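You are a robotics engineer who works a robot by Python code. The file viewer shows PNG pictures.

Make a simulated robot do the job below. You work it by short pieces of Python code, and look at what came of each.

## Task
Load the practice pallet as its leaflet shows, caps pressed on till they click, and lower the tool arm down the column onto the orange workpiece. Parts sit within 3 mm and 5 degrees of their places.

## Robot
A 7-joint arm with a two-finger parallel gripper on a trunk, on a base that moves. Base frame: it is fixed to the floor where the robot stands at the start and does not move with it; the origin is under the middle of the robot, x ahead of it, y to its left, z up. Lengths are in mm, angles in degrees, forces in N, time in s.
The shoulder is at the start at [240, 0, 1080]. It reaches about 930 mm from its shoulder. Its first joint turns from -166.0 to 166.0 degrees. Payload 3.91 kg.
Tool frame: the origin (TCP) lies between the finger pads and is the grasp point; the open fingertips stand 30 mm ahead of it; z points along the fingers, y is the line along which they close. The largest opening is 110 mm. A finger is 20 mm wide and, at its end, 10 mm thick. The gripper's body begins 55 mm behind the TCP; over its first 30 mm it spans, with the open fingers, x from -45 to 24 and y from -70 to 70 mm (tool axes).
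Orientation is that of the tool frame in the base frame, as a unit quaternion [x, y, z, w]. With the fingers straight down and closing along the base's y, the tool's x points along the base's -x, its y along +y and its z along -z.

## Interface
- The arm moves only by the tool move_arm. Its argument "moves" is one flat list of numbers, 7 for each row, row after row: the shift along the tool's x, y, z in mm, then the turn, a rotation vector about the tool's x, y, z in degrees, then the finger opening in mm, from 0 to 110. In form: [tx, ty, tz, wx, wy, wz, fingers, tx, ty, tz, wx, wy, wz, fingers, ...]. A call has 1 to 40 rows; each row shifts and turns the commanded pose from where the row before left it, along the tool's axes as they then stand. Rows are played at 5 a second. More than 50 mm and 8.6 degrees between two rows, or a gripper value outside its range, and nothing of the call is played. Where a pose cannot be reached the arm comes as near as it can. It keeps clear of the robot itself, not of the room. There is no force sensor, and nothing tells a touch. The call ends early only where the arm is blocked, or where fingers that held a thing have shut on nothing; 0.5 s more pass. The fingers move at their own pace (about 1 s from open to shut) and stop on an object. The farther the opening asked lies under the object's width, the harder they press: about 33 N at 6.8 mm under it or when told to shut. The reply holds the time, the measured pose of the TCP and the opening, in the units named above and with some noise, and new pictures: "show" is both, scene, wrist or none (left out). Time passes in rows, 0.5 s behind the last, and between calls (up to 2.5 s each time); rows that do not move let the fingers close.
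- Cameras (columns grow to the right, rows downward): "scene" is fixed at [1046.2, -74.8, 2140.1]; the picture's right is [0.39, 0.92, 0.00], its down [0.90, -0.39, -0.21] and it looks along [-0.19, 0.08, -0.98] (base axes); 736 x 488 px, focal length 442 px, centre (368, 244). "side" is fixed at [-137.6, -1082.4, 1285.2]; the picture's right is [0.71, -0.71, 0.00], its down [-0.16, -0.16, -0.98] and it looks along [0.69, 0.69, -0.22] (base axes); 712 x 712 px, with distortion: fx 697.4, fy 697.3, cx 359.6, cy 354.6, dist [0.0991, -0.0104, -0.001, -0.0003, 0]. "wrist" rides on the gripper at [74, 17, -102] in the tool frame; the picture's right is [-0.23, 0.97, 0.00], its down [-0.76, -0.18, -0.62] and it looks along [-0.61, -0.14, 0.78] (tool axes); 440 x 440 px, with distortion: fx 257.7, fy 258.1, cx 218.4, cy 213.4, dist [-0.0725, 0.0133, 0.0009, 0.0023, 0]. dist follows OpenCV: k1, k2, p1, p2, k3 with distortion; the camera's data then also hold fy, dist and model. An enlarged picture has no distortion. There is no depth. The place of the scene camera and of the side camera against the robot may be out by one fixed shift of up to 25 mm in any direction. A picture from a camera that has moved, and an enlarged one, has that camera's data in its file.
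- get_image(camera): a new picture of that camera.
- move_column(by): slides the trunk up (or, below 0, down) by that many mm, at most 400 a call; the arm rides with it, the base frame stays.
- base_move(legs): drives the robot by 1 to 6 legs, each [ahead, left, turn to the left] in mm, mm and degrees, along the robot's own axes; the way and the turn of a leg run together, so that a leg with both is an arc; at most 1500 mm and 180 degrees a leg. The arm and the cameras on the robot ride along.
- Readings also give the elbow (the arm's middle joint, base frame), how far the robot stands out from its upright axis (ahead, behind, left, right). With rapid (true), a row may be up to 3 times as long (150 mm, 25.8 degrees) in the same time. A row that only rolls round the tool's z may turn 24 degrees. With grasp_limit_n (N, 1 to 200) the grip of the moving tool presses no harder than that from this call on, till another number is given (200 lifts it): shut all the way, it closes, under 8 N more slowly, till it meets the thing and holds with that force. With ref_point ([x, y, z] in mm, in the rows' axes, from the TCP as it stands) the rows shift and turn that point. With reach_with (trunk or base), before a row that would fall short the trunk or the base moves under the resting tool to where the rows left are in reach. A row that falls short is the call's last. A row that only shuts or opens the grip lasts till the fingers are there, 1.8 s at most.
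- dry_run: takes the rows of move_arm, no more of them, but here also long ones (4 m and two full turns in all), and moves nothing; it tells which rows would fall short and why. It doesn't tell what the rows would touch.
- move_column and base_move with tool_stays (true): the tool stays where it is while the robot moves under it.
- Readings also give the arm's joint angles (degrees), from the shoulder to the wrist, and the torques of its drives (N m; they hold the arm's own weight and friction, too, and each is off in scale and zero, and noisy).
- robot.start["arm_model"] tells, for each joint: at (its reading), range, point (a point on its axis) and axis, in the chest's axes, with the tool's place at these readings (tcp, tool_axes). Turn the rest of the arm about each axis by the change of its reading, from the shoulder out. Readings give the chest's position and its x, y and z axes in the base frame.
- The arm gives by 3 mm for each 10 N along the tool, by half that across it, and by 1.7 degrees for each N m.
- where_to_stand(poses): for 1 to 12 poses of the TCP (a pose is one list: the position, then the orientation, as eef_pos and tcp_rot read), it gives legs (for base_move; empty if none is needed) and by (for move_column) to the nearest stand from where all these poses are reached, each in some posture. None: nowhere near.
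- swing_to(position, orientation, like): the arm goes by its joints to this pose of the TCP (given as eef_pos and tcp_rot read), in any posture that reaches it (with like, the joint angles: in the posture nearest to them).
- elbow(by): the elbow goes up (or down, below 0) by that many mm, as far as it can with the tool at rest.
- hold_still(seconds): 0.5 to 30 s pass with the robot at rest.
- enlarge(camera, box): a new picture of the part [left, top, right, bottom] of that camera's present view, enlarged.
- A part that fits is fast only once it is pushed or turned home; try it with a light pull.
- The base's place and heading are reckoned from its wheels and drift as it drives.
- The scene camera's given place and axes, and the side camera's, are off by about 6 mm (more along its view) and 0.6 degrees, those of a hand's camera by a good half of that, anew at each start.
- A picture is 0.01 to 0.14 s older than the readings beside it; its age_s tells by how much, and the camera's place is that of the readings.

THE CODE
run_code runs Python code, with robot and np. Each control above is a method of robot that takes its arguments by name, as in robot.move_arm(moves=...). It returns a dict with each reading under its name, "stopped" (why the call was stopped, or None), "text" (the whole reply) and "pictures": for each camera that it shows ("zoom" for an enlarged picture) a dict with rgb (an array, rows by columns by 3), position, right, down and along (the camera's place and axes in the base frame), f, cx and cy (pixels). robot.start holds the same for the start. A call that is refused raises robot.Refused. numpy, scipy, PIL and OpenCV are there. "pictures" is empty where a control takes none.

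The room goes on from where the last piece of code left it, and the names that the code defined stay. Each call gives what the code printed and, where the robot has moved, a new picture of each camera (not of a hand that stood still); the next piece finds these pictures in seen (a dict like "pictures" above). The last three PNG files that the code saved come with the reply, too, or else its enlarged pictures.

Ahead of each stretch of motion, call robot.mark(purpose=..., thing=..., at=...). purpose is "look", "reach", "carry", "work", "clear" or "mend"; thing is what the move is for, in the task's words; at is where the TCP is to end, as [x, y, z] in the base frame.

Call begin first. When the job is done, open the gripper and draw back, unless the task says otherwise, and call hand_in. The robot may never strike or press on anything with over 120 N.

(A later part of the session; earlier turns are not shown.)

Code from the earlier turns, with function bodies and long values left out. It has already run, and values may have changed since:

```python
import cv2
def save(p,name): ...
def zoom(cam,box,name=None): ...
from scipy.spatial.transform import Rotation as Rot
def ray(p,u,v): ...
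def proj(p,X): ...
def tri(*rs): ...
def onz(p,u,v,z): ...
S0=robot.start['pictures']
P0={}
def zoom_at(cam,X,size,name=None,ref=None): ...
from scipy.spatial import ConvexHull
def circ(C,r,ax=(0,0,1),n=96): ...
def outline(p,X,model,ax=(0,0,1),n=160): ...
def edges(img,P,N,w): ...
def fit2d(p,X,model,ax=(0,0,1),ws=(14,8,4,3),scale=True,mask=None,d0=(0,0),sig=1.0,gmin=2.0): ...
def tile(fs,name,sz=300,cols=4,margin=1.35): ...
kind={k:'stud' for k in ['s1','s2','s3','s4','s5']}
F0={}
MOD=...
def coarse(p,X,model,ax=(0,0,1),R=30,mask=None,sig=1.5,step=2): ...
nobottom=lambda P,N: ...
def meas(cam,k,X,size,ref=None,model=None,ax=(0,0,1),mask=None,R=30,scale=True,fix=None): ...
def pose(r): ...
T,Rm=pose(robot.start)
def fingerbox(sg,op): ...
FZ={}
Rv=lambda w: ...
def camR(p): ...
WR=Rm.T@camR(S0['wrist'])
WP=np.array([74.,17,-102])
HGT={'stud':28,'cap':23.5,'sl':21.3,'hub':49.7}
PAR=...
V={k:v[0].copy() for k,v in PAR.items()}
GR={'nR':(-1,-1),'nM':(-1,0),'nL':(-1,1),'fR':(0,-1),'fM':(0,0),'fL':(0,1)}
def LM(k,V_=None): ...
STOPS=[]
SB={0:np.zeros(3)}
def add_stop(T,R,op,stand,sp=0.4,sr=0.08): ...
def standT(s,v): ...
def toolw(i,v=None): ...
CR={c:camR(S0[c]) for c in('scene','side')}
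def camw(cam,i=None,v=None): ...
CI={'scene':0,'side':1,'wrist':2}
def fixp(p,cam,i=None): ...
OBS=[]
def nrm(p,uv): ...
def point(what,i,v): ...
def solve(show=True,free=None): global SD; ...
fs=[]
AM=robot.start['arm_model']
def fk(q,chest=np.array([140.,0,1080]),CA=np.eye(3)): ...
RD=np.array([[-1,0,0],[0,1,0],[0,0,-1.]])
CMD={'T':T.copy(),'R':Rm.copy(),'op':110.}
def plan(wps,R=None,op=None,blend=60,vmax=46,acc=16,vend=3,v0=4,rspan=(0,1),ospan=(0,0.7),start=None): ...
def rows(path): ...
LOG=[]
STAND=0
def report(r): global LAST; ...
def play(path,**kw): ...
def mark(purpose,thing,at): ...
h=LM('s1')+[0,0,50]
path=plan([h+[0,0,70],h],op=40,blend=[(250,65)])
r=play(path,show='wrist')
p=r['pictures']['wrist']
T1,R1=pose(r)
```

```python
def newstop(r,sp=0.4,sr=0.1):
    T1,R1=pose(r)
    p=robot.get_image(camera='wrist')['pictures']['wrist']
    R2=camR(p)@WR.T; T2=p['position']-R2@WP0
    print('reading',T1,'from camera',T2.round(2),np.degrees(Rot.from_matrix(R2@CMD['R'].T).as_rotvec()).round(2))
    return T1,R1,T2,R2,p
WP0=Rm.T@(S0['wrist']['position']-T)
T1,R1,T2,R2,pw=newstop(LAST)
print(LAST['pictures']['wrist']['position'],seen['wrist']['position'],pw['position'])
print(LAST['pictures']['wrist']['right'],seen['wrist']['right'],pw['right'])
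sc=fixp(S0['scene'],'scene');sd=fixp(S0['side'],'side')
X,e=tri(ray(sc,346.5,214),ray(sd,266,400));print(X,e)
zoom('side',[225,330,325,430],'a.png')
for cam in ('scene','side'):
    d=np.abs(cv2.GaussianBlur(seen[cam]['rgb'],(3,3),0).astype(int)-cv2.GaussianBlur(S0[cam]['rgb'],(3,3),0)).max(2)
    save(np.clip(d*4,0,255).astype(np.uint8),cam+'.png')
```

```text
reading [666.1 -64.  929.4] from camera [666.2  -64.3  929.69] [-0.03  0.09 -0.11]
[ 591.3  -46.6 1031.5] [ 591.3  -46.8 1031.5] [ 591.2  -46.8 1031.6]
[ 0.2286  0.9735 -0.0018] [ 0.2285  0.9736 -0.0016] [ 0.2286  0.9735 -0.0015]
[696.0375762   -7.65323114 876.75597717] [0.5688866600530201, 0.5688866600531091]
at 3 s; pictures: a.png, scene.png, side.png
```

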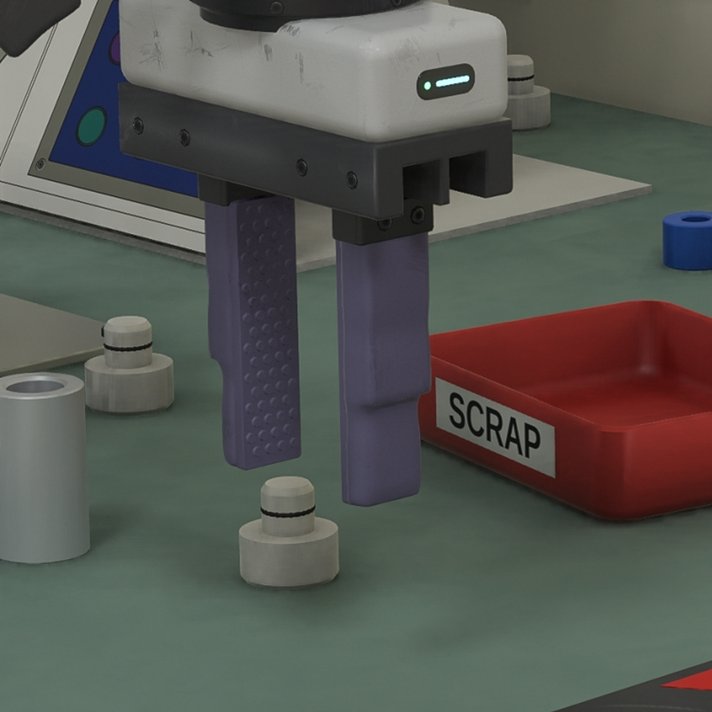

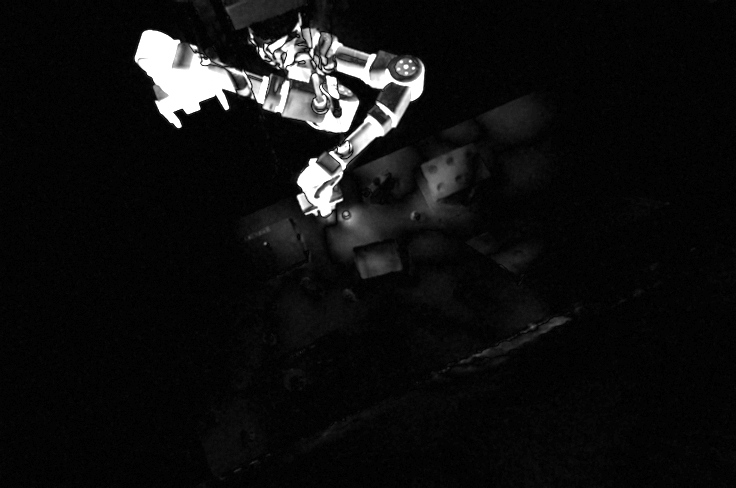

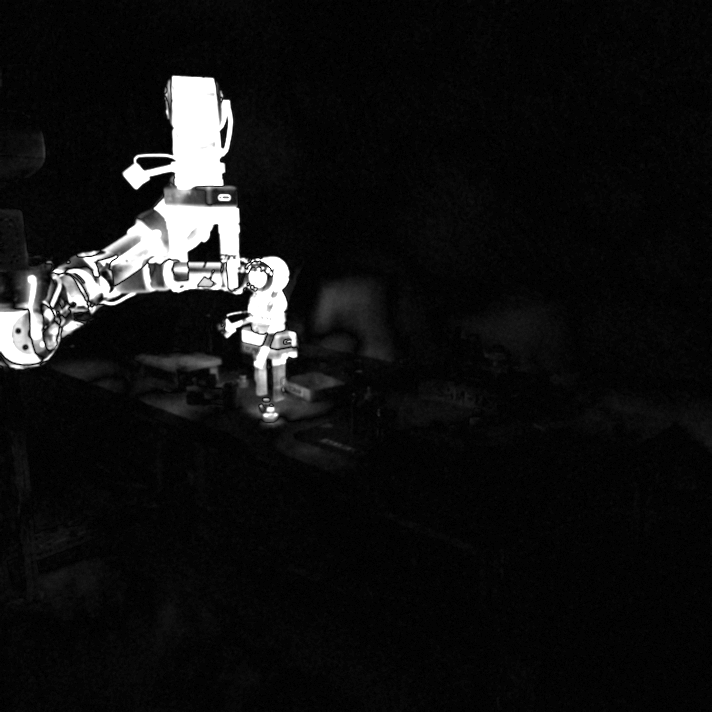

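```python
WP=WP0.copy(); V['wrist_p']=V['wrist_p']-(WP0-np.array([74,17,-102.]))
def newstop(sp=0.3,sr=0.06):
    global CUR,PW
    ps=[robot.get_image(camera='wrist')['pictures']['wrist'] for _ in range(2)]; PW=ps[-1]
    R2=camR(PW)@WR.T; T2=PW['position']-R2@WP0
    print('stop: cam-derived',T2.round(2),'err',(T2-CMD['T']).round(2),np.degrees(Rot.from_matrix(R2@CMD['R'].T).as_rotvec()).round(2))
    CUR=add_stop(T2,R2,LAST['opening'],STAND,sp,sr); STOPS[CUR]['cmd']=CMD['T'].copy(); return CUR
def refp(cam): return fixp(PW if cam=='wrist' else S0[cam],cam,CUR)
SZ={'side':60,'scene':50,'wrist':100}
def M(cam,k,X=None,add=False,size=None,sg=None,**kw):
    X=LM(k) if X is None else X
    f=meas(cam,k,X,size or SZ[cam],ref=refp(cam),fix=lambda p:fixp(p,cam,CUR),**kw); f['name']=cam+' '+k; f['cam']=cam
    mm=np.linalg.norm(X-f['p']['position'])/f['p']['f']; f['ray']=ray(f['p'],*f['uv'])
    print(cam,k,'d(mm)',(f['d']*mm).round(2),'scale',round(f['scale'],4),'res',round(f['res'],2),'n',f['n'])
    if add: addobs(f,k,sg)
    return f
def addobs(f,what,sg=None):
    OBS.append((f['cam'],CUR,what,nrm(f['p'],f['uv']),sg or (0.6/1200 if f['cam']=='wrist' else 0.2/1400)))
def newlm(k,X,kd,sd=100):
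    PAR[k]=(np.array(X,float),sd);V[k]=np.array(X,float);kind[k]=kd
newstop(); newlm('s1b',[696.5,-8],'stud')
fs=[M('wrist','s1b',add=True,R=40),M('side','s1b',add=True,mask=nobottom,scale=False),M('scene','s1b',add=True),M('wrist','hub',size=120,add=True,scale=False,sg=0.0012)]
tile(fs,'a.png')
def fingers(cams=(('side',60),('wrist',74)),name='b.png'):
    T1,R1=toolw(CUR); rowsi=[]
    for cam,size in cams:
        row=[]
        for sg in (1,-1):
            B=np.array([point(('f',sg,xs),CUR,V) for xs in (-1,1)]); p=fixp(zoom_at(cam,B.mean(0),size,ref=refp(cam)),cam,CUR); FZ[cam,sg]=p; im=p['rgb'].copy(); q=proj(p,B)
            for i in range(2): cv2.drawMarker(im,tuple(q[i].astype(int)),(255,0,0),0,8,1)
            print(cam,sg,q.round(0).tolist()); H,W=im.shape[:2]; row.append(im[H//2-220:H//2+220,W//2-220:W//2+220])
        rowsi.append(np.hstack(row))
    save(np.vstack(rowsi),name)
solve(show=['wrist_p','wrist_r','zt','pal','s1b','st0','st1'])
fingers()
```

```text
stop: cam-derived [666.2  -64.3  929.69] err [ 0.3  -3.02  0.76] [-0.03  0.09 -0.11]
wrist s1b d(mm) [5.37 2.94] scale 0.9862 res 0.29 n 172
side s1b d(mm) [-1.18 -2.34] scale 1.0 res 0.25 n 166
scene s1b d(mm) [7.79 0.94] scale 0.996 res 0.2 n 160
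wrist hub d(mm) [-2.04  1.85] scale 1.0 res 0.51 n 79
rms 0.34 []
wrist_p [ 4.37  4.08 -0.55] +- [0.47 0.35 0.76]
wrist_r [-0.21  0.24  0.08] +- [0.09 0.09 0.1 ]
zt [852.] +- [0.83]
pal [737.68 334.07 907.79   1.54] +- [1.02 1.12 0.82 0.12]
s1b [700.27  -3.36] +- [0.62 0.43]
st0 [ 0.11 -0.24  0.06  0.02  0.02 -0.07] +- [0.36 0.37 0.36 0.07 0.08 0.07]
st1 [-0.06  0.14 -0.03 -0.01 -0.01  0.02] +- [0.29 0.29 0.28 0.06 0.06 0.06]
side 1 [[403.0, 341.0], [307.0, 365.0]]
side -1 [[399.0, 345.0], [302.0, 370.0]]
wrist 1 [[233.0, 301.0], [202.0, 133.0]]
wrist -1 [[248.0, 299.0], [188.0, 144.0]]
at 3 s; pictures: a.png, b.png
```

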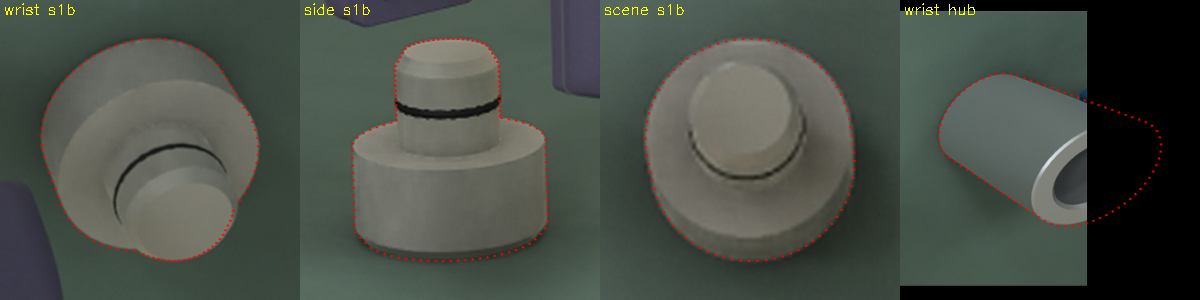

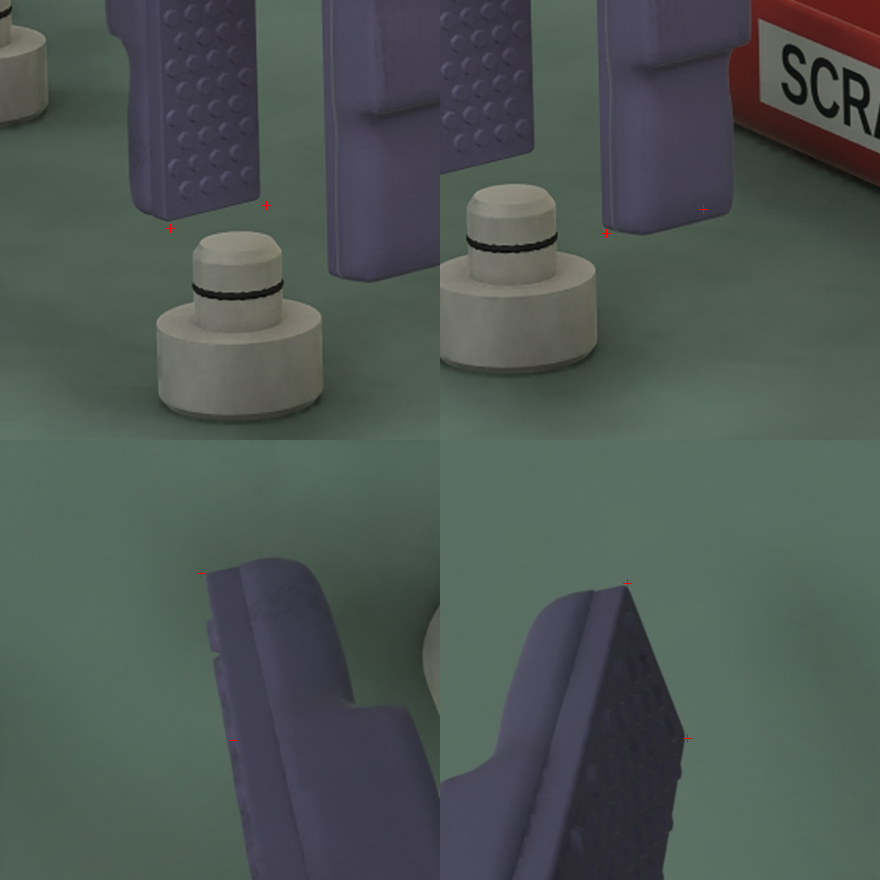

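```python
def addf(lst):
    for cam,sg,xs,uv,s in lst:
        p=FZ[cam,sg]; OBS.append((cam,CUR,('f',sg,xs),nrm(p,uv),s/p['f']))
addf([('side',1,-1,(396,334),1.5),('side',1,1,(302,357),1.5),('side',-1,1,(299,362),2),('wrist',1,1,(206,133),2),('wrist',-1,1,(186,145),2),('wrist',-1,-1,(246,298),3)])
solve(show=['wrist_p','wrist_r','zt','pal','s1b','fing','st0','st1'])
def w2o(X):
    R,t=standT(STAND,V); return R.T@(np.array(X,float)-t)
def cerr(): return STOPS[CUR]['T']-STOPS[CUR]['cmd']
g=w2o(LM('s1b')+[0,0,18.5])-cerr()
mark('reach','workpiece stud',g)
play(plan([[g[0],g[1],CMD['T'][2]],g],blend=[(22,16)],acc=10))
newstop()
fs=[M('wrist','s1b',add=True,R=20),M('side','s1b',scale=False,R=10)]
tile(fs,'a.png',sz=440)
solve(show=['wrist_p','wrist_r','zt','pal','s1b','fing','st1','st2'])
T1,R1=toolw(CUR); print('stud top in tool',R1.T@(LM('s1b')-T1))
fingers()
```

```text
rms 0.43 []
wrist_p [ 3.93  4.05 -0.1 ] +- [0.37 0.29 0.67]
wrist_r [-0.19  0.26  0.13] +- [0.08 0.09 0.09]
zt [850.59] +- [0.62]
pal [739.33 335.92 906.45   1.49] +- [0.76 0.86 0.62 0.12]
s1b [701.47  -3.02] +- [0.4  0.39]
fing [-0.21  0.52 -0.01] +- [0.1  0.12 0.49]
st0 [ 0.04 -0.37 -0.11  0.02  0.02 -0.06] +- [0.36 0.36 0.34 0.07 0.08 0.06]
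st1 [-0.03  0.22  0.07 -0.02 -0.01  0.02] +- [0.28 0.28 0.27 0.06 0.06 0.06]
t 5.0 stopped None pos [7.028e+02 7.000e-01 9.070e+02] err [ 1.6  0.7 10.7] rot err [ 0.69 -0.57  0.  ] op 40.9
   q [-55.7, 93.8, 88.0, 111.7, 86.6, 90.8, 124.1] tau [1.58, 9.82, -0.87, 0.03, -0.31, -0.49, -0.08] elbow [469.3, 278.4, 1103.1] chest [138.3, 0.3, 1080.6]
stop: cam-derived [7.0219e+02 6.3000e-01 9.0645e+02] err [ 1.01  0.63 10.13] [ 0.81 -0.6  -0.23]
wrist s1b d(mm) [0.45 3.97] scale 1.1184 res 0.26 n 12
side s1b d(mm) [-2.83  0.1 ] scale 1.0 res 0.81 n 79
rms 0.55 []
wrist_p [4.25 4.16 0.1 ] +- [0.35 0.28 0.65]
wrist_r [-0.26  0.11  0.32] +- [0.08 0.09 0.08]
zt [851.36] +- [0.6]
pal [742.34 335.84 907.2    1.28] +- [0.68 0.66 0.61 0.11]
s1b [703.36  -3.32] +- [0.32 0.25]
fing [-0.18  0.49 -0.05] +- [0.1  0.12 0.49]
st1 [ 1.25 -0.03  0.75  0.01 -0.07 -0.04] +- [0.24 0.23 0.26 0.06 0.06 0.06]
st2 [-1.4   0.14 -0.94  0.01  0.03 -0.  ] +- [0.25 0.24 0.28 0.06 0.06 0.06]
stud top in tool [-2.32820049 -4.44360565 26.11444156]
side 1 [[400.0, 346.0], [308.0, 370.0]]
side -1 [[398.0, 340.0], [307.0, 364.0]]
wrist 1 [[235.0, 300.0], [203.0, 133.0]]
wrist -1 [[248.0, 293.0], [188.0, 140.0]]
at 5 s; pictures: scene, wrist, side, a.png, b.png
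```

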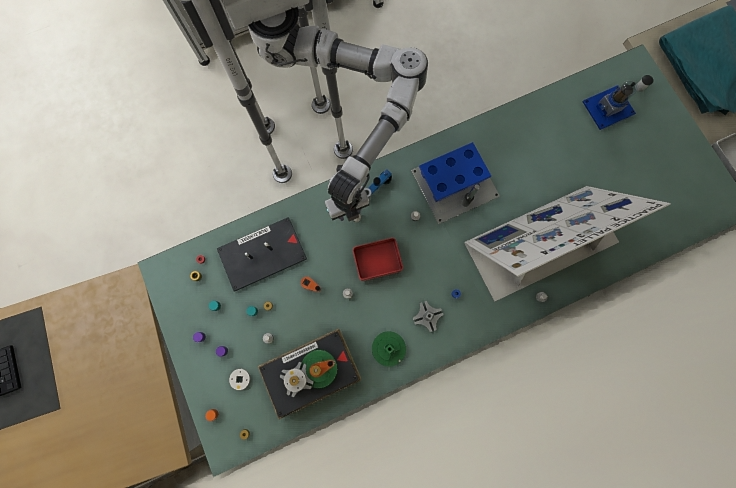

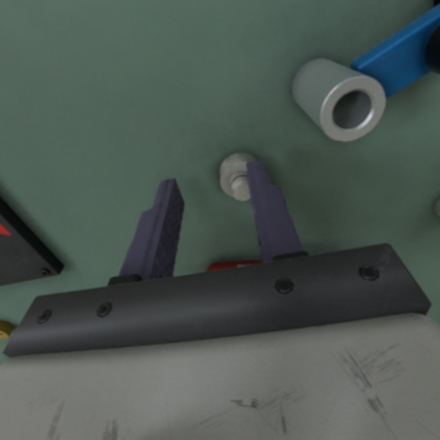

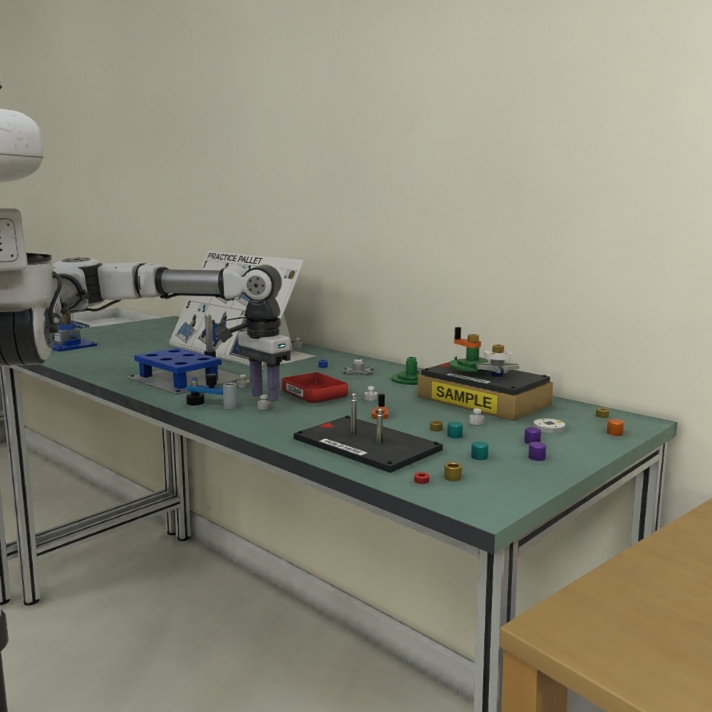

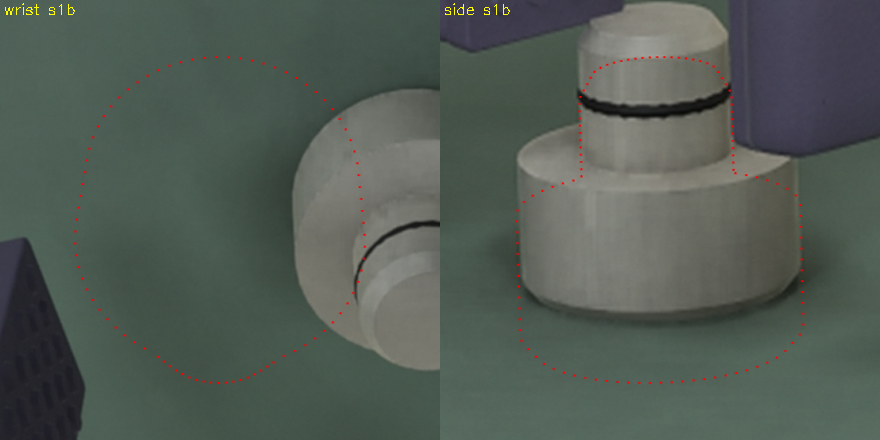

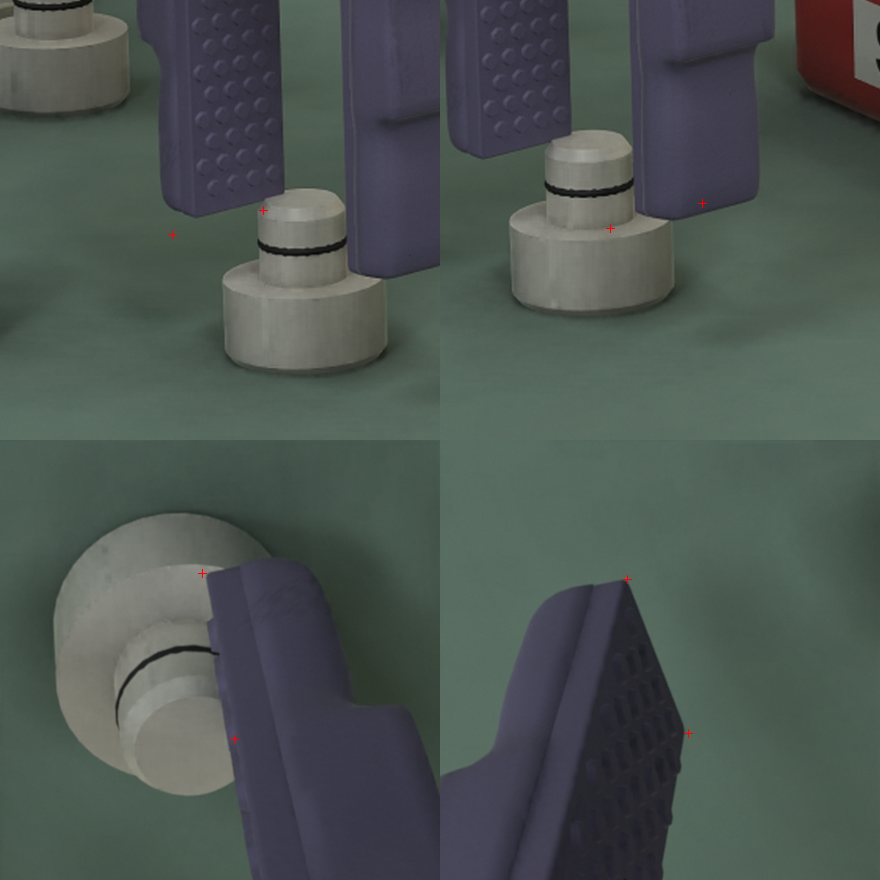

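```python
np.set_printoptions(suppress=True,linewidth=160)
OBS[:]=[o for o in OBS if o[2]!='s1b']
solve(show=['wrist_p','wrist_r','zt','pal','st1','st2'])
newlm('s1c',[714,18],'stud')
fs=[M('wrist','s1c',R=50,scale=False,mask=lambda P,N:N[:,0]<0.4),M('side','s1c',scale=False,R=30)]
tile(fs,'a.png',sz=300)
X,e=tri(*[f['ray'] for f in fs]); print(X,e, onz(fs[0]['p'],*fs[0]['uv'],LM('s1')[2]))
X=onz(fs[0]['p'],*fs[0]['uv'],LM('s1')[2])
assert np.linalg.norm(X[:2]-[714,18])<8
h=np.array([X[0],X[1]+1,922.])
mark('mend','workpiece stud',h)
play(plan([[CMD['T'][0],CMD['T'][1],920],h],blend=[(7,10)],acc=10))
newstop()
fs=[M('wrist','s1c',R=50),M('side','s1c',scale=False,R=30)]
tile(fs,'b.png',sz=300)
X,e=tri(*[f['ray'] for f in fs]); print(X,e, onz(fs[0]['p'],*fs[0]['uv'],LM('s1')[2]))
```

```text
rms 0.35 []
wrist_p [ 4.44  4.04 -1.02] +- [0.42 0.29 0.75]
wrist_r [-0.23  0.28  0.1 ] +- [0.08 0.09 0.09]
zt [849.82] +- [0.67]
pal [740.08 338.65 905.85   1.54] +- [0.8  1.26 0.65 0.12]
st1 [-0.12  0.11 -0.01  0.    0.   -0.01] +- [0.28 0.29 0.28 0.06 0.06 0.06]
st2 [-0. -0. -0.  0. -0.  0.] +- [0.3  0.3  0.3  0.06 0.06 0.06]
wrist s1c d(mm) [-0.65 -1.59] scale 1.0 res 0.21 n 108
side s1c d(mm) [-0.03  0.7 ] scale 1.0 res 0.49 n 174
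[713.02216577  17.48535186 877.10677469] [0.4969394720443493, 0.4969394720444605] [711.97230254  17.70050181 877.82023398]
t 6.2 stopped None pos [712.7  17.4 923.2] err [ 0.7 -1.3  1.2] rot err [ 0.    0.11 -0.23] op 41.1
   q [-56.9, 94.7, 86.3, 108.9, 84.3, 92.1, 128.0] tau [0.72, 16.76, -9.67, -0.72, 0.04, -0.01, -0.08] elbow [465.6, 281.3, 1111.9] chest [139.4, 0.2, 1080.4]
stop: cam-derived [713.71  17.8  923.71] err [ 1.73 -0.91  1.71] [ 0.    0.07 -0.24]
wrist s1c d(mm) [-0.88  0.2 ] scale 1.0051 res 0.24 n 159
side s1c d(mm) [-0.03  0.45] scale 1.0 res 0.27 n 193
[713.71711519  17.24521478 877.74943449] [0.31974527087678845, 0.3197452708767677] [714.00795006  17.09899212 877.82023398]
at 6 s; pictures: scene, wrist, side, a.png, b.png
```

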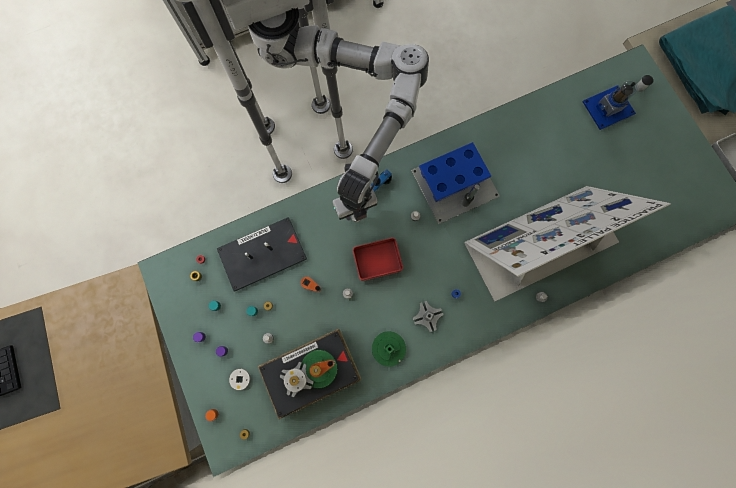

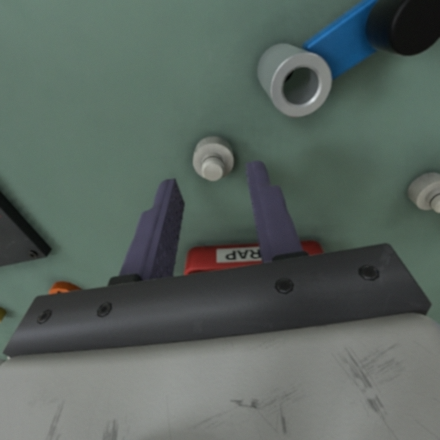

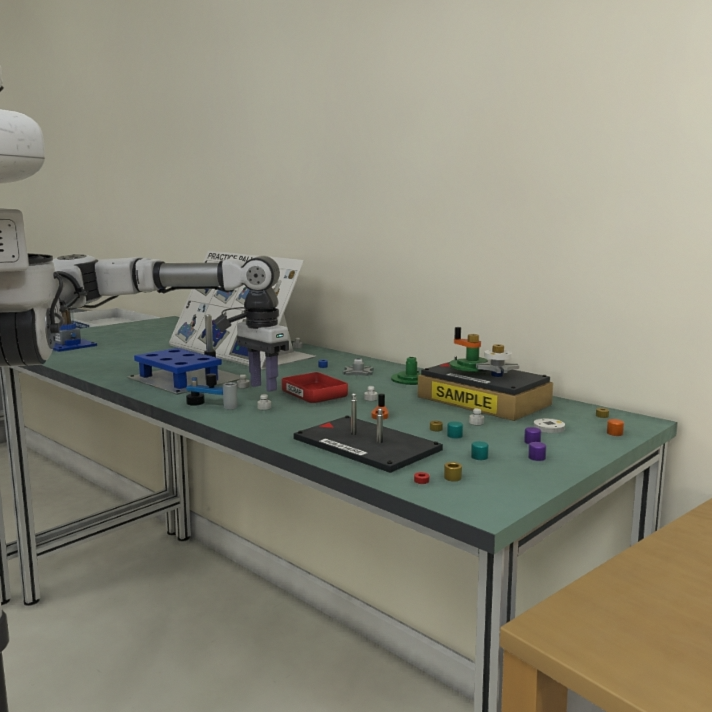

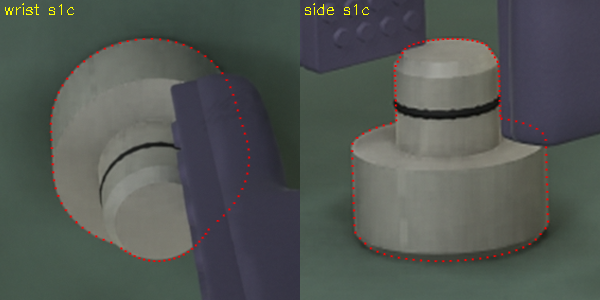

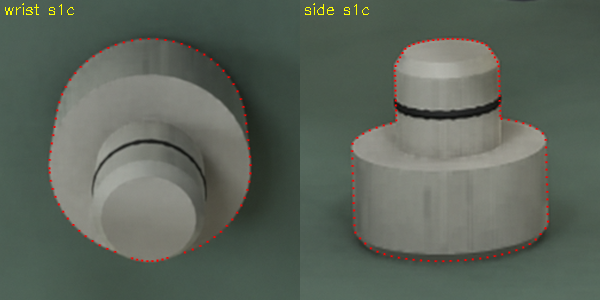

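```python
for f in fs: addobs(f,'s1c')
f2=[M('wrist','hub',size=110,add=True),M('wrist','s2',size=74,add=True,scale=False,sg=0.001)]
for k in PAR:
    if k[:2]=='st' and k[2:].isdigit(): PAR[k]=(np.zeros(6),np.array([.5]*3+[.1]*3))
newstop.__defaults__=(0.5,0.1)
solve(show=['wrist_p','wrist_r','zt','pal','s1c','st1','st3'])
T1,R1=toolw(CUR); d=LM('s1c')+[0,0,18.5]-T1; print(d)
g=CMD['T']+d
mark('reach','workpiece stud',g)
path=plan([g],acc=10); path+=[(g,CMD['R'],0.)]
play(path); newstop()
T1,R1=toolw(CUR); print('stud top in tool',R1.T@(LM('s1c')-T1))
fs=[M('wrist','s1c',R=20),M('side','s1c',scale=False,R=10)]
tile(f2+fs,'a.png',sz=400,cols=2,margin=1.6)
```

```text
wrist hub d(mm) [0.25 0.64] scale 1.0006 res 0.21 n 160
wrist s2 d(mm) [0.01 0.93] scale 1.0 res 0.24 n 111
rms 0.34 []
wrist_p [ 4.44  3.99 -1.01] +- [0.37 0.29 0.69]
wrist_r [-0.24  0.28  0.09] +- [0.08 0.11 0.09]
zt [849.89] +- [0.65]
pal [740.32 338.8  905.97   1.53] +- [0.76 0.88 0.66 0.12]
s1c [713.51  17.19] +- [0.43 0.42]
st1 [-0.02  0.17  0.1   0.01  0.   -0.03] +- [0.37 0.39 0.38 0.09 0.1  0.09]
st3 [-0.3   0.03 -0.22  0.    0.01  0.02] +- [0.39 0.4  0.4  0.09 0.1  0.08]
[  0.10457991  -0.64124719 -27.10077307]
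t 8.1 stopped None pos [712.5  17.6 895. ] err [ 0.4 -0.5  0.1] rot err [ 0.    0.11 -0.23] op 13.4
   q [-57.0, 92.8, 89.1, 109.5, 87.0, 90.0, 127.6] tau [0.78, 16.54, -9.71, -0.56, 0.01, -0.03, -0.05] elbow [465.3, 280.8, 1097.8] chest [139.4, 0.2, 1080.4]
stop: cam-derived [713.43  18.4  895.54] err [1.35 0.34 0.64] [ 0.09 -0.05 -0.19]
stud top in tool [-0.07843029 -1.24465168 17.64536972]
wrist s1c d(mm) [1.15 0.17] scale 0.9994 res 0.24 n 109
side s1c d(mm) [-0.29 -0.9 ] scale 1.0 res 0.27 n 110
at 8 s; pictures: scene, wrist, side, a.png
```

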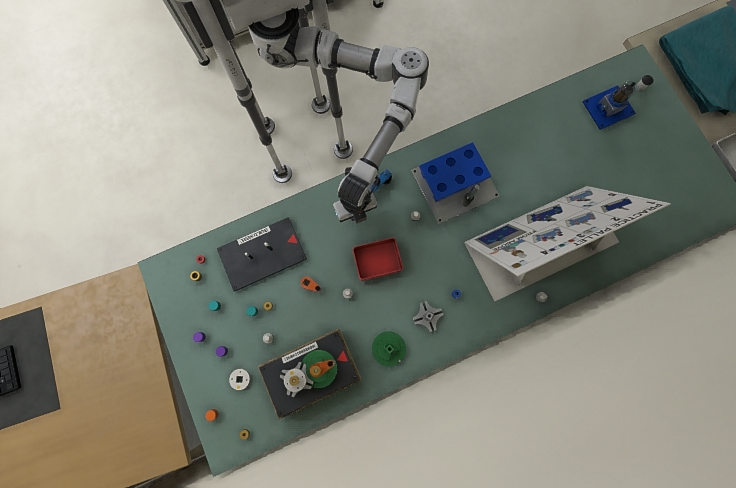

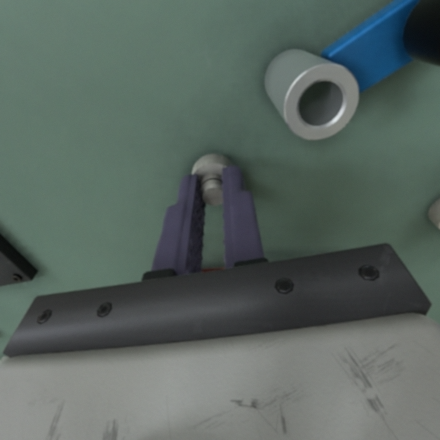

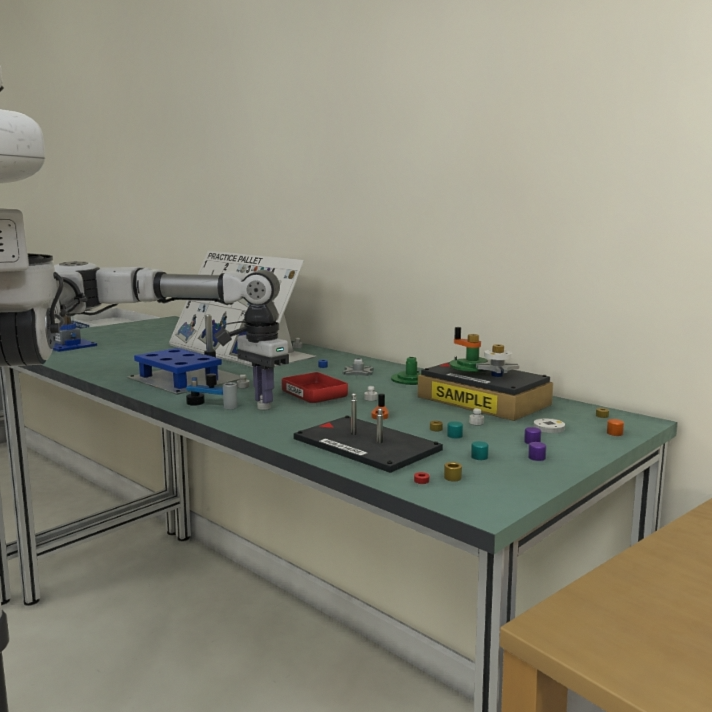

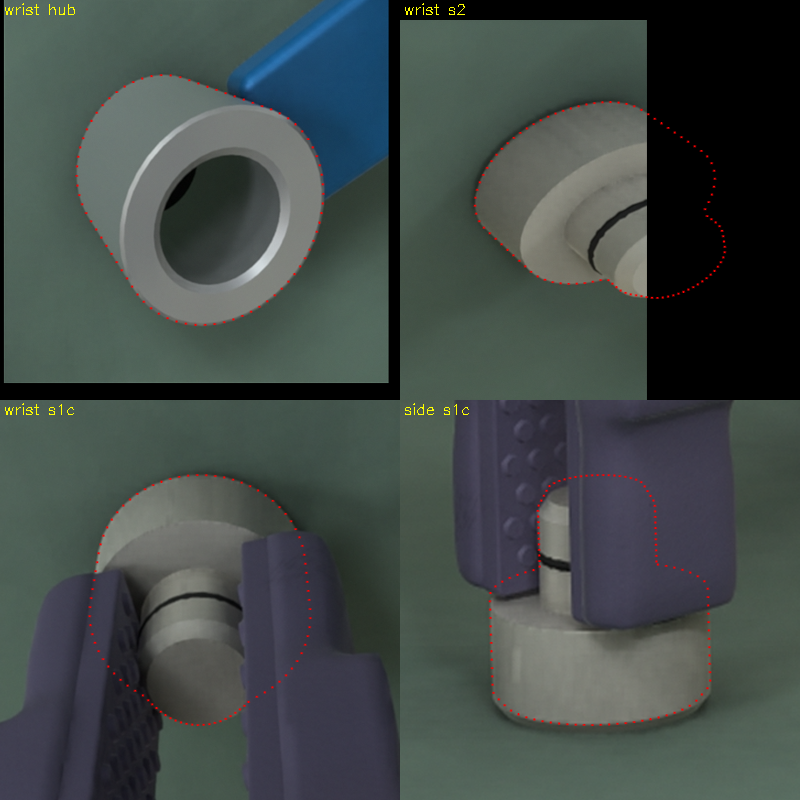

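```python
def box(x0,x1,y0,y1,z0,z1): return np.array([[x,y,z] for x in(x0,x1) for y in(y0,y1) for z in(z0,z1)],float)
def handboxes(op):
    o=op/2; B=[box(-25,25,-71,71,-80,-54),box(-46,22,-62,62,-115,-75)]
    for s in(1,-1): B+=[box(-10.3,10.3,s*o,s*(o+10.8),0,30.3),box(-11.5,11.5,s*o,s*(o+16.5),-55,3)]
    return B
def occl(cam,extra=(),skip=()):
    T1,R1=toolw(CUR); return [T1+b@R1.T for j,b in enumerate(handboxes(STOPS[CUR]['op'])) if j not in skip]+list(extra)
def solid(X,kd,ax=(0,0,1)): return [np.vstack([circ(np.array(X)+np.array(ax)*z,r,ax,32) for r,z in pc]) for pc in MOD[kd]]
def M(cam,k,X=None,add=False,size=None,sg=None,occ=None,model=None,ax=(0,0,1),mask=None,R=14,scale=False,what=None,quiet=False,ws=(5,4,3)):
    X=LM(k) if X is None else np.array(X); model=model or MOD[kind[k]]; ref=refp(cam); zc=np.mean([z for pc in model for r,z in pc])
    if size is None:
        P,_=outline(ref,X,model,ax); size=max({'side':60,'scene':50,'wrist':74}[cam],1.35*np.ptp(P,axis=0).max())
    p=fixp(zoom_at(cam,X+np.array(ax)*zc,size,ref=ref),cam,CUR); H,W=p['rgb'].shape[:2]
    eqs=[ConvexHull(proj(p,o)).equations for o in (occ if occ is not None else occl(cam)) if ((o-p['position'])@p['along']).min()>5]
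    def mk(P,N):
        m=(P[:,0]>4)&(P[:,0]<W-4)&(P[:,1]>4)&(P[:,1]<H-4)
        for e in eqs: m&=(P@e[:,:2].T+e[:,2]).max(1)>4
        return m&mask(P,N) if mask else m
    P,N=outline(p,X,model,ax); nv=mk(P,N).sum()
    if nv<25:
        if not quiet: print(cam,k,'hidden')
        return None
    d=coarse(p,X,model,ax,R=R,mask=mk); f=fit2d(p,X,model,ax,ws=ws,d0=d,sig=1.2,mask=mk,scale=scale)
    f.update(name=cam+' '+k,cam=cam,ray=ray(p,*f['uv']),k=k,nv=int(nv)); mm=np.linalg.norm(X-p['position'])/p['f']; f['ok']=f['res']<0.6 and f['n']>0.6*nv
    if not quiet: print(cam,k,'d(mm)',(f['d']*mm).round(2),'scale',round(f['scale'],4),'res',round(f['res'],2),'n',f['n'],'/',nv,'' if f['ok'] else 'BAD')
    if add and f['ok']: addobs(f,what or k,(sg or (0.6/1200 if cam=='wrist' else 0.2/1400))*(1 if nv>80 else 2))
    return f
def newheld(name,t):
    global HELD; HELD=name; PAR[name]=(np.array([t[0],0,t[2]],float),np.array([1.5,0.15,1.])); V[name]=PAR[name][0].copy()
def heldw(): return point(('h',HELD),CUR,V)
def mheld(kd,cams=('wrist','side'),add=True,**kw):
    return [M(c,kd,X=heldw(),model=MOD[kd],add=add,what=('h',HELD),mask=(nobottom if c=='side' and kd=='stud' and False else None),**kw) for c in cams]
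def tl(fs,name,**kw): tile([f for f in fs if f],name,**kw)
newheld('h1',[0,0,17.6]); mheld('stud',cams=('wrist',)); M('wrist','hub',add=True)
tg=w2o(LM('nL')+[0,0,5+28+17.6])-[0.8,-0.5,0.6]
mark('carry','workpiece stud',tg-[0,0,13])
c=CMD['T']; play(plan([[c[0],c[1],1005],[tg[0],tg[1],1005],tg],blend=[(70,70),(90,40)]))
newstop()
fs=mheld('stud'); oc=solid(heldw(),'stud')
fs+=[M('wrist',k,occ=occl('wrist',oc),add=True,R=20) for k in ('nL','nM','nR','fL','fM','fR')]
tl(fs,'a.png')
solve(show=['wrist_p','wrist_r','zt','pal','pitch','h1','st%d'%CUR])
print('stud bottom - pocket',heldw()-[0,0,28]-LM('nL'))
```

```text
wrist stud d(mm) [0.07 0.49] scale 1.0 res 0.21 n 79 / 80 
wrist hub d(mm) [0.8  0.51] scale 1.0 res 0.27 n 160 / 160 
t 10.8 stopped None pos [ 682.9  338.8 1000.5] err [  5.  -58.9  44.5] rot err [ 0.23 -0.11  0.34] op 13.4
   q [-80.2, 92.7, 74.3, 86.9, 88.3, 105.7, 172.4] tau [1.09, 19.66, -9.16, 0.02, 0.08, -0.08, -0.11] elbow [335.1, 347.9, 1104.6] chest [139.2, 0.0, 1080.0]
stop: cam-derived [ 682.71  338.26 1000.25] err [  4.81 -59.44  44.28] [ 0.21 -0.24  0.3 ]
wrist stud d(mm) [0.13 0.53] scale 1.0 res 0.22 n 79 / 80 
side stud d(mm) [ 0.88 -1.64] scale 1.0 res 0.24 n 94 / 103 
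wrist nL d(mm) [-1.34 -1.02] scale 1.0 res 0.24 n 160 / 160 
wrist nM d(mm) [-0.97 -1.04] scale 1.0 res 0.22 n 140 / 135 
wrist nR d(mm) [-0.76 -1.16] scale 1.0 res 0.22 n 160 / 160 
wrist fL d(mm) [-1.28 -1.15] scale 1.0 res 0.21 n 160 / 160 
wrist fM hidden
wrist fR d(mm) [-0.86 -1.29] scale 1.0 res 0.22 n 73 / 66 
rms 0.34 []
wrist_p [ 4.55  3.95 -1.08] +- [0.34 0.24 0.59]
wrist_r [-0.23  0.29  0.03] +- [0.07 0.09 0.07]
zt [849.84] +- [0.56]
pal [739.63 338.43 905.8    1.6 ] +- [0.47 0.46 0.56 0.09]
pitch [59.89] +- [0.1]
h1 [-0.42 -0.01 17.33] +- [0.28 0.11 0.54]
st5 [0.36 0.33 0.75 0.02 0.   0.03] +- [0.4  0.43 0.37 0.09 0.09 0.08]
stud bottom - pocket [  5.46546439 -57.96899033  49.87749897]
at 11 s; pictures: scene, wrist, side, a.png
```

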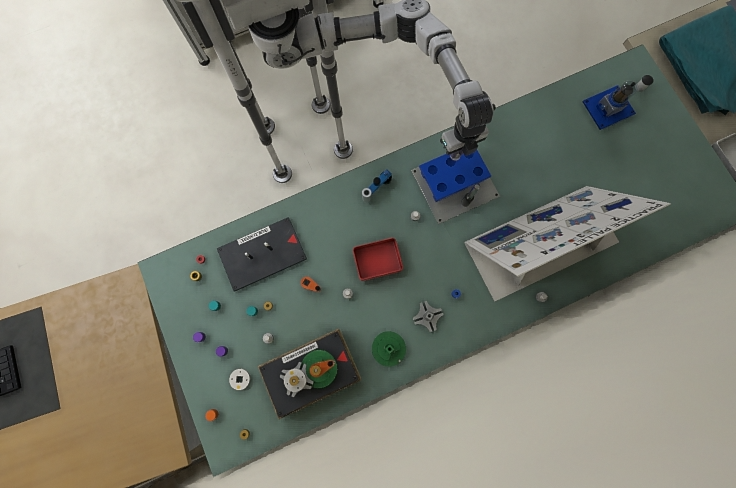

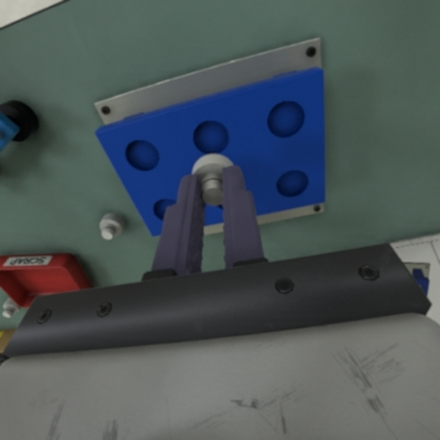

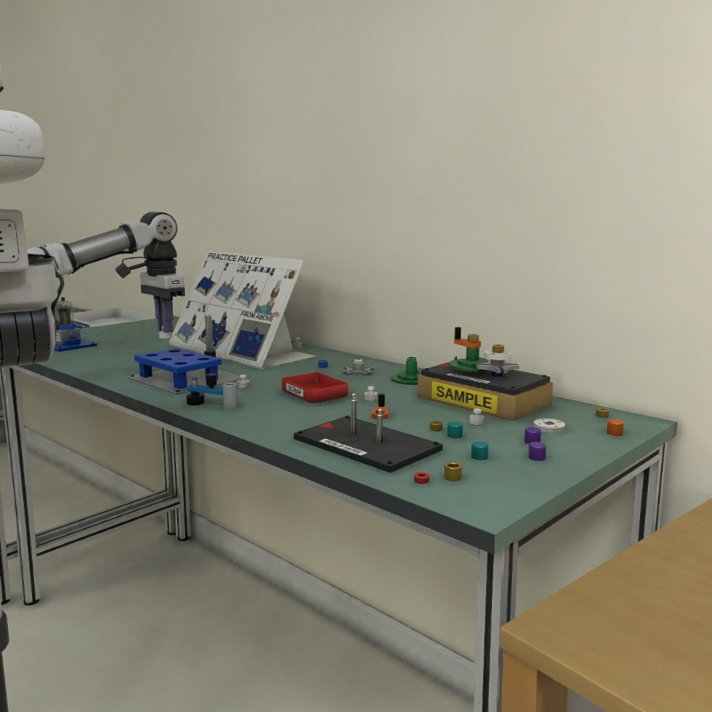

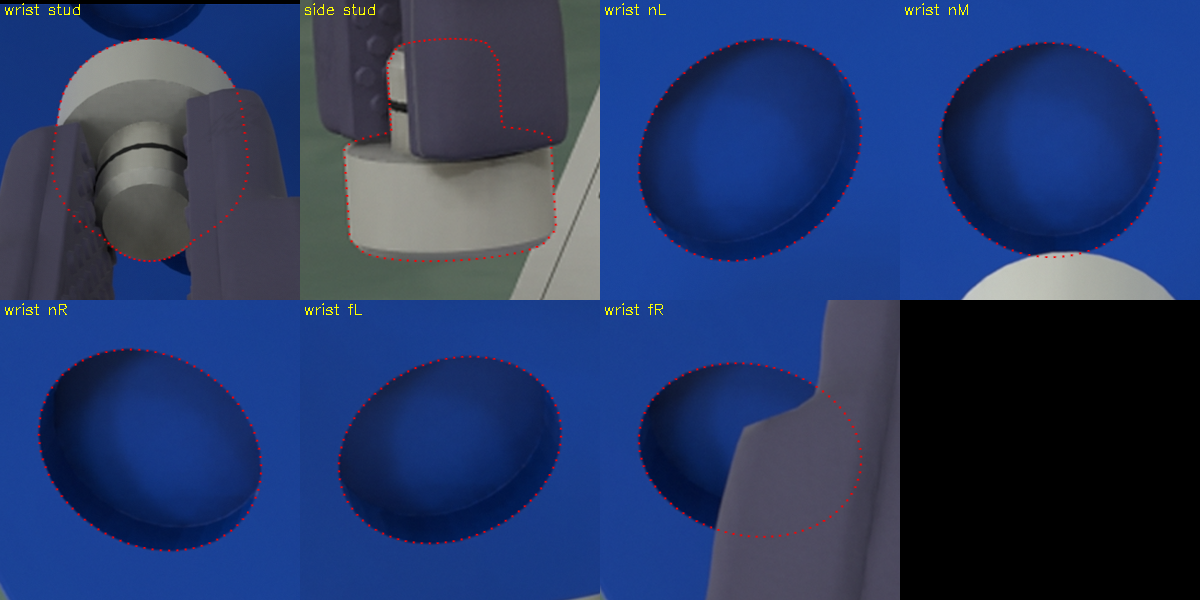

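```python
print(LAST['text'])
def play(path,check=True,**kw):
    for i in range(0,len(path),40):
        part=path[i:i+40]; m=rows(part)
        if check:
            d=robot.dry_run(moves=m)
            if 'every row is in reach' not in d['text']: raise RuntimeError(d['text'])
        r=robot.move_arm(moves=m,**kw)
        CMD.update(T=part[-1][0].copy(),R=part[-1][1].copy(),op=part[-1][2]); report(r)
        if r['stopped'] or not r['text'].startswith('time') or 'short' in r['text']: print(r['text']); raise RuntimeError('stopped')
    return r
def yaw(a): return Rv([0,0,a])@RD
CMD['T']=STOPS[CUR]['T'].copy(); CMD['R']=STOPS[CUR]['R'].copy(); STOPS[CUR]['cmd']=CMD['T'].copy()
Rn=yaw(45); tg=w2o(LM('nL')+[0,0,7+28])-Rn@V['h1']
play(plan([[tg[0],tg[1],995],tg],R=Rn,blend=[(50,30)],rspan=(0,0.85)))
newstop()
def look_stud(k,filled=()):
    fs=mheld('stud'); oc=solid(heldw(),'stud')
    for j in filled: oc+=solid(LM(j)+[0,0,20],'stud')
    fs+=[M('wrist',j,occ=occl('wrist',oc),add=True,R=20,quiet=True) for j in GR if j not in filled]
    tl(fs,'a.png')
    solve(show=['pal',HELD,'st%d'%CUR])
    d=heldw()-[0,0,28]-LM(k); print('stud bottom - pocket',d.round(2))
    a=zoom_at('wrist',LM(k),90,ref=refp('wrist'))['rgb']; b=zoom_at('side',LM(k)+[0,0,10],50,ref=refp('side'))['rgb']
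    save(np.hstack([a,b[136:576,136:576]]),'b.png'); return d
d=look_stud('nL')
```

```text
time: 10.8
eef_pos: [682.9, 338.8, 1000.5]
tcp_rot: [-0.003, 1.0, 0.002, 0.001]
opening: 13.4
joint angles: [-80.2, 92.7, 74.3, 86.9, 88.3, 105.7, 172.4]
joint torques: [1.09, 19.66, -9.16, 0.02, 0.08, -0.08, -0.11]
elbow: [335.1, 347.9, 1104.6]
out of reach, approached as far as the arm can: row 11 (row 11: joint 7 at its end (1 is at the shoulder); short by 29.0 mm and 0.0 degrees)
joints allow a turn about the tool's z of: [0.0, -340.0]
trunk travel left (down, up): [-595.0, 87.0]
robot x, y, heading: [0.8, -1.6, -0.1]
stands out: [728.0, 340.0, 414.0, 340.0]
chest position: [139.2, 0.0, 1080.0]
chest axes: [[1.0, -0.0001, 0.0002], [0.0001, 1.0, 0.0002], [-0.0002, -0.0002, 1.0]]
t 13.3 stopped None pos [677.4 396.5 960.8] err [-0.4  0.2  2.7] rot err [-0.34  0.23 -0.08] op 13.4
   q [-82.2, 96.3, 84.7, 79.5, 84.4, 96.5, 137.1] tau [0.65, 20.29, -9.39, -0.53, 0.07, -0.08, -0.08] elbow [323.6, 353.1, 1125.4] chest [139.5, 0.3, 1080.9]
stop: cam-derived [678.44 397.36 960.91] err [0.63 1.03 2.78] [-0.33  0.23  0.09]
wrist stud d(mm) [-0.11 -0.14] scale 1.0 res 0.18 n 76 / 79 
side stud d(mm) [ 0.89 -1.24] scale 1.0 res 0.18 n 108 / 113 
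rms 0.37 []
pal [739.48 339.1  905.42   1.64] +- [0.37 0.34 0.54 0.08]
h1 [-0.21  0.   17.14] +- [0.26 0.1  0.52]
st6 [ 0.16 -0.62  0.84 -0.    0.01 -0.01] +- [0.34 0.35 0.31 0.08 0.08 0.07]
stud bottom - pocket [ 0.81 -0.5  11.19]
at 13 s; pictures: scene, wrist, side, a.png, b.png
```

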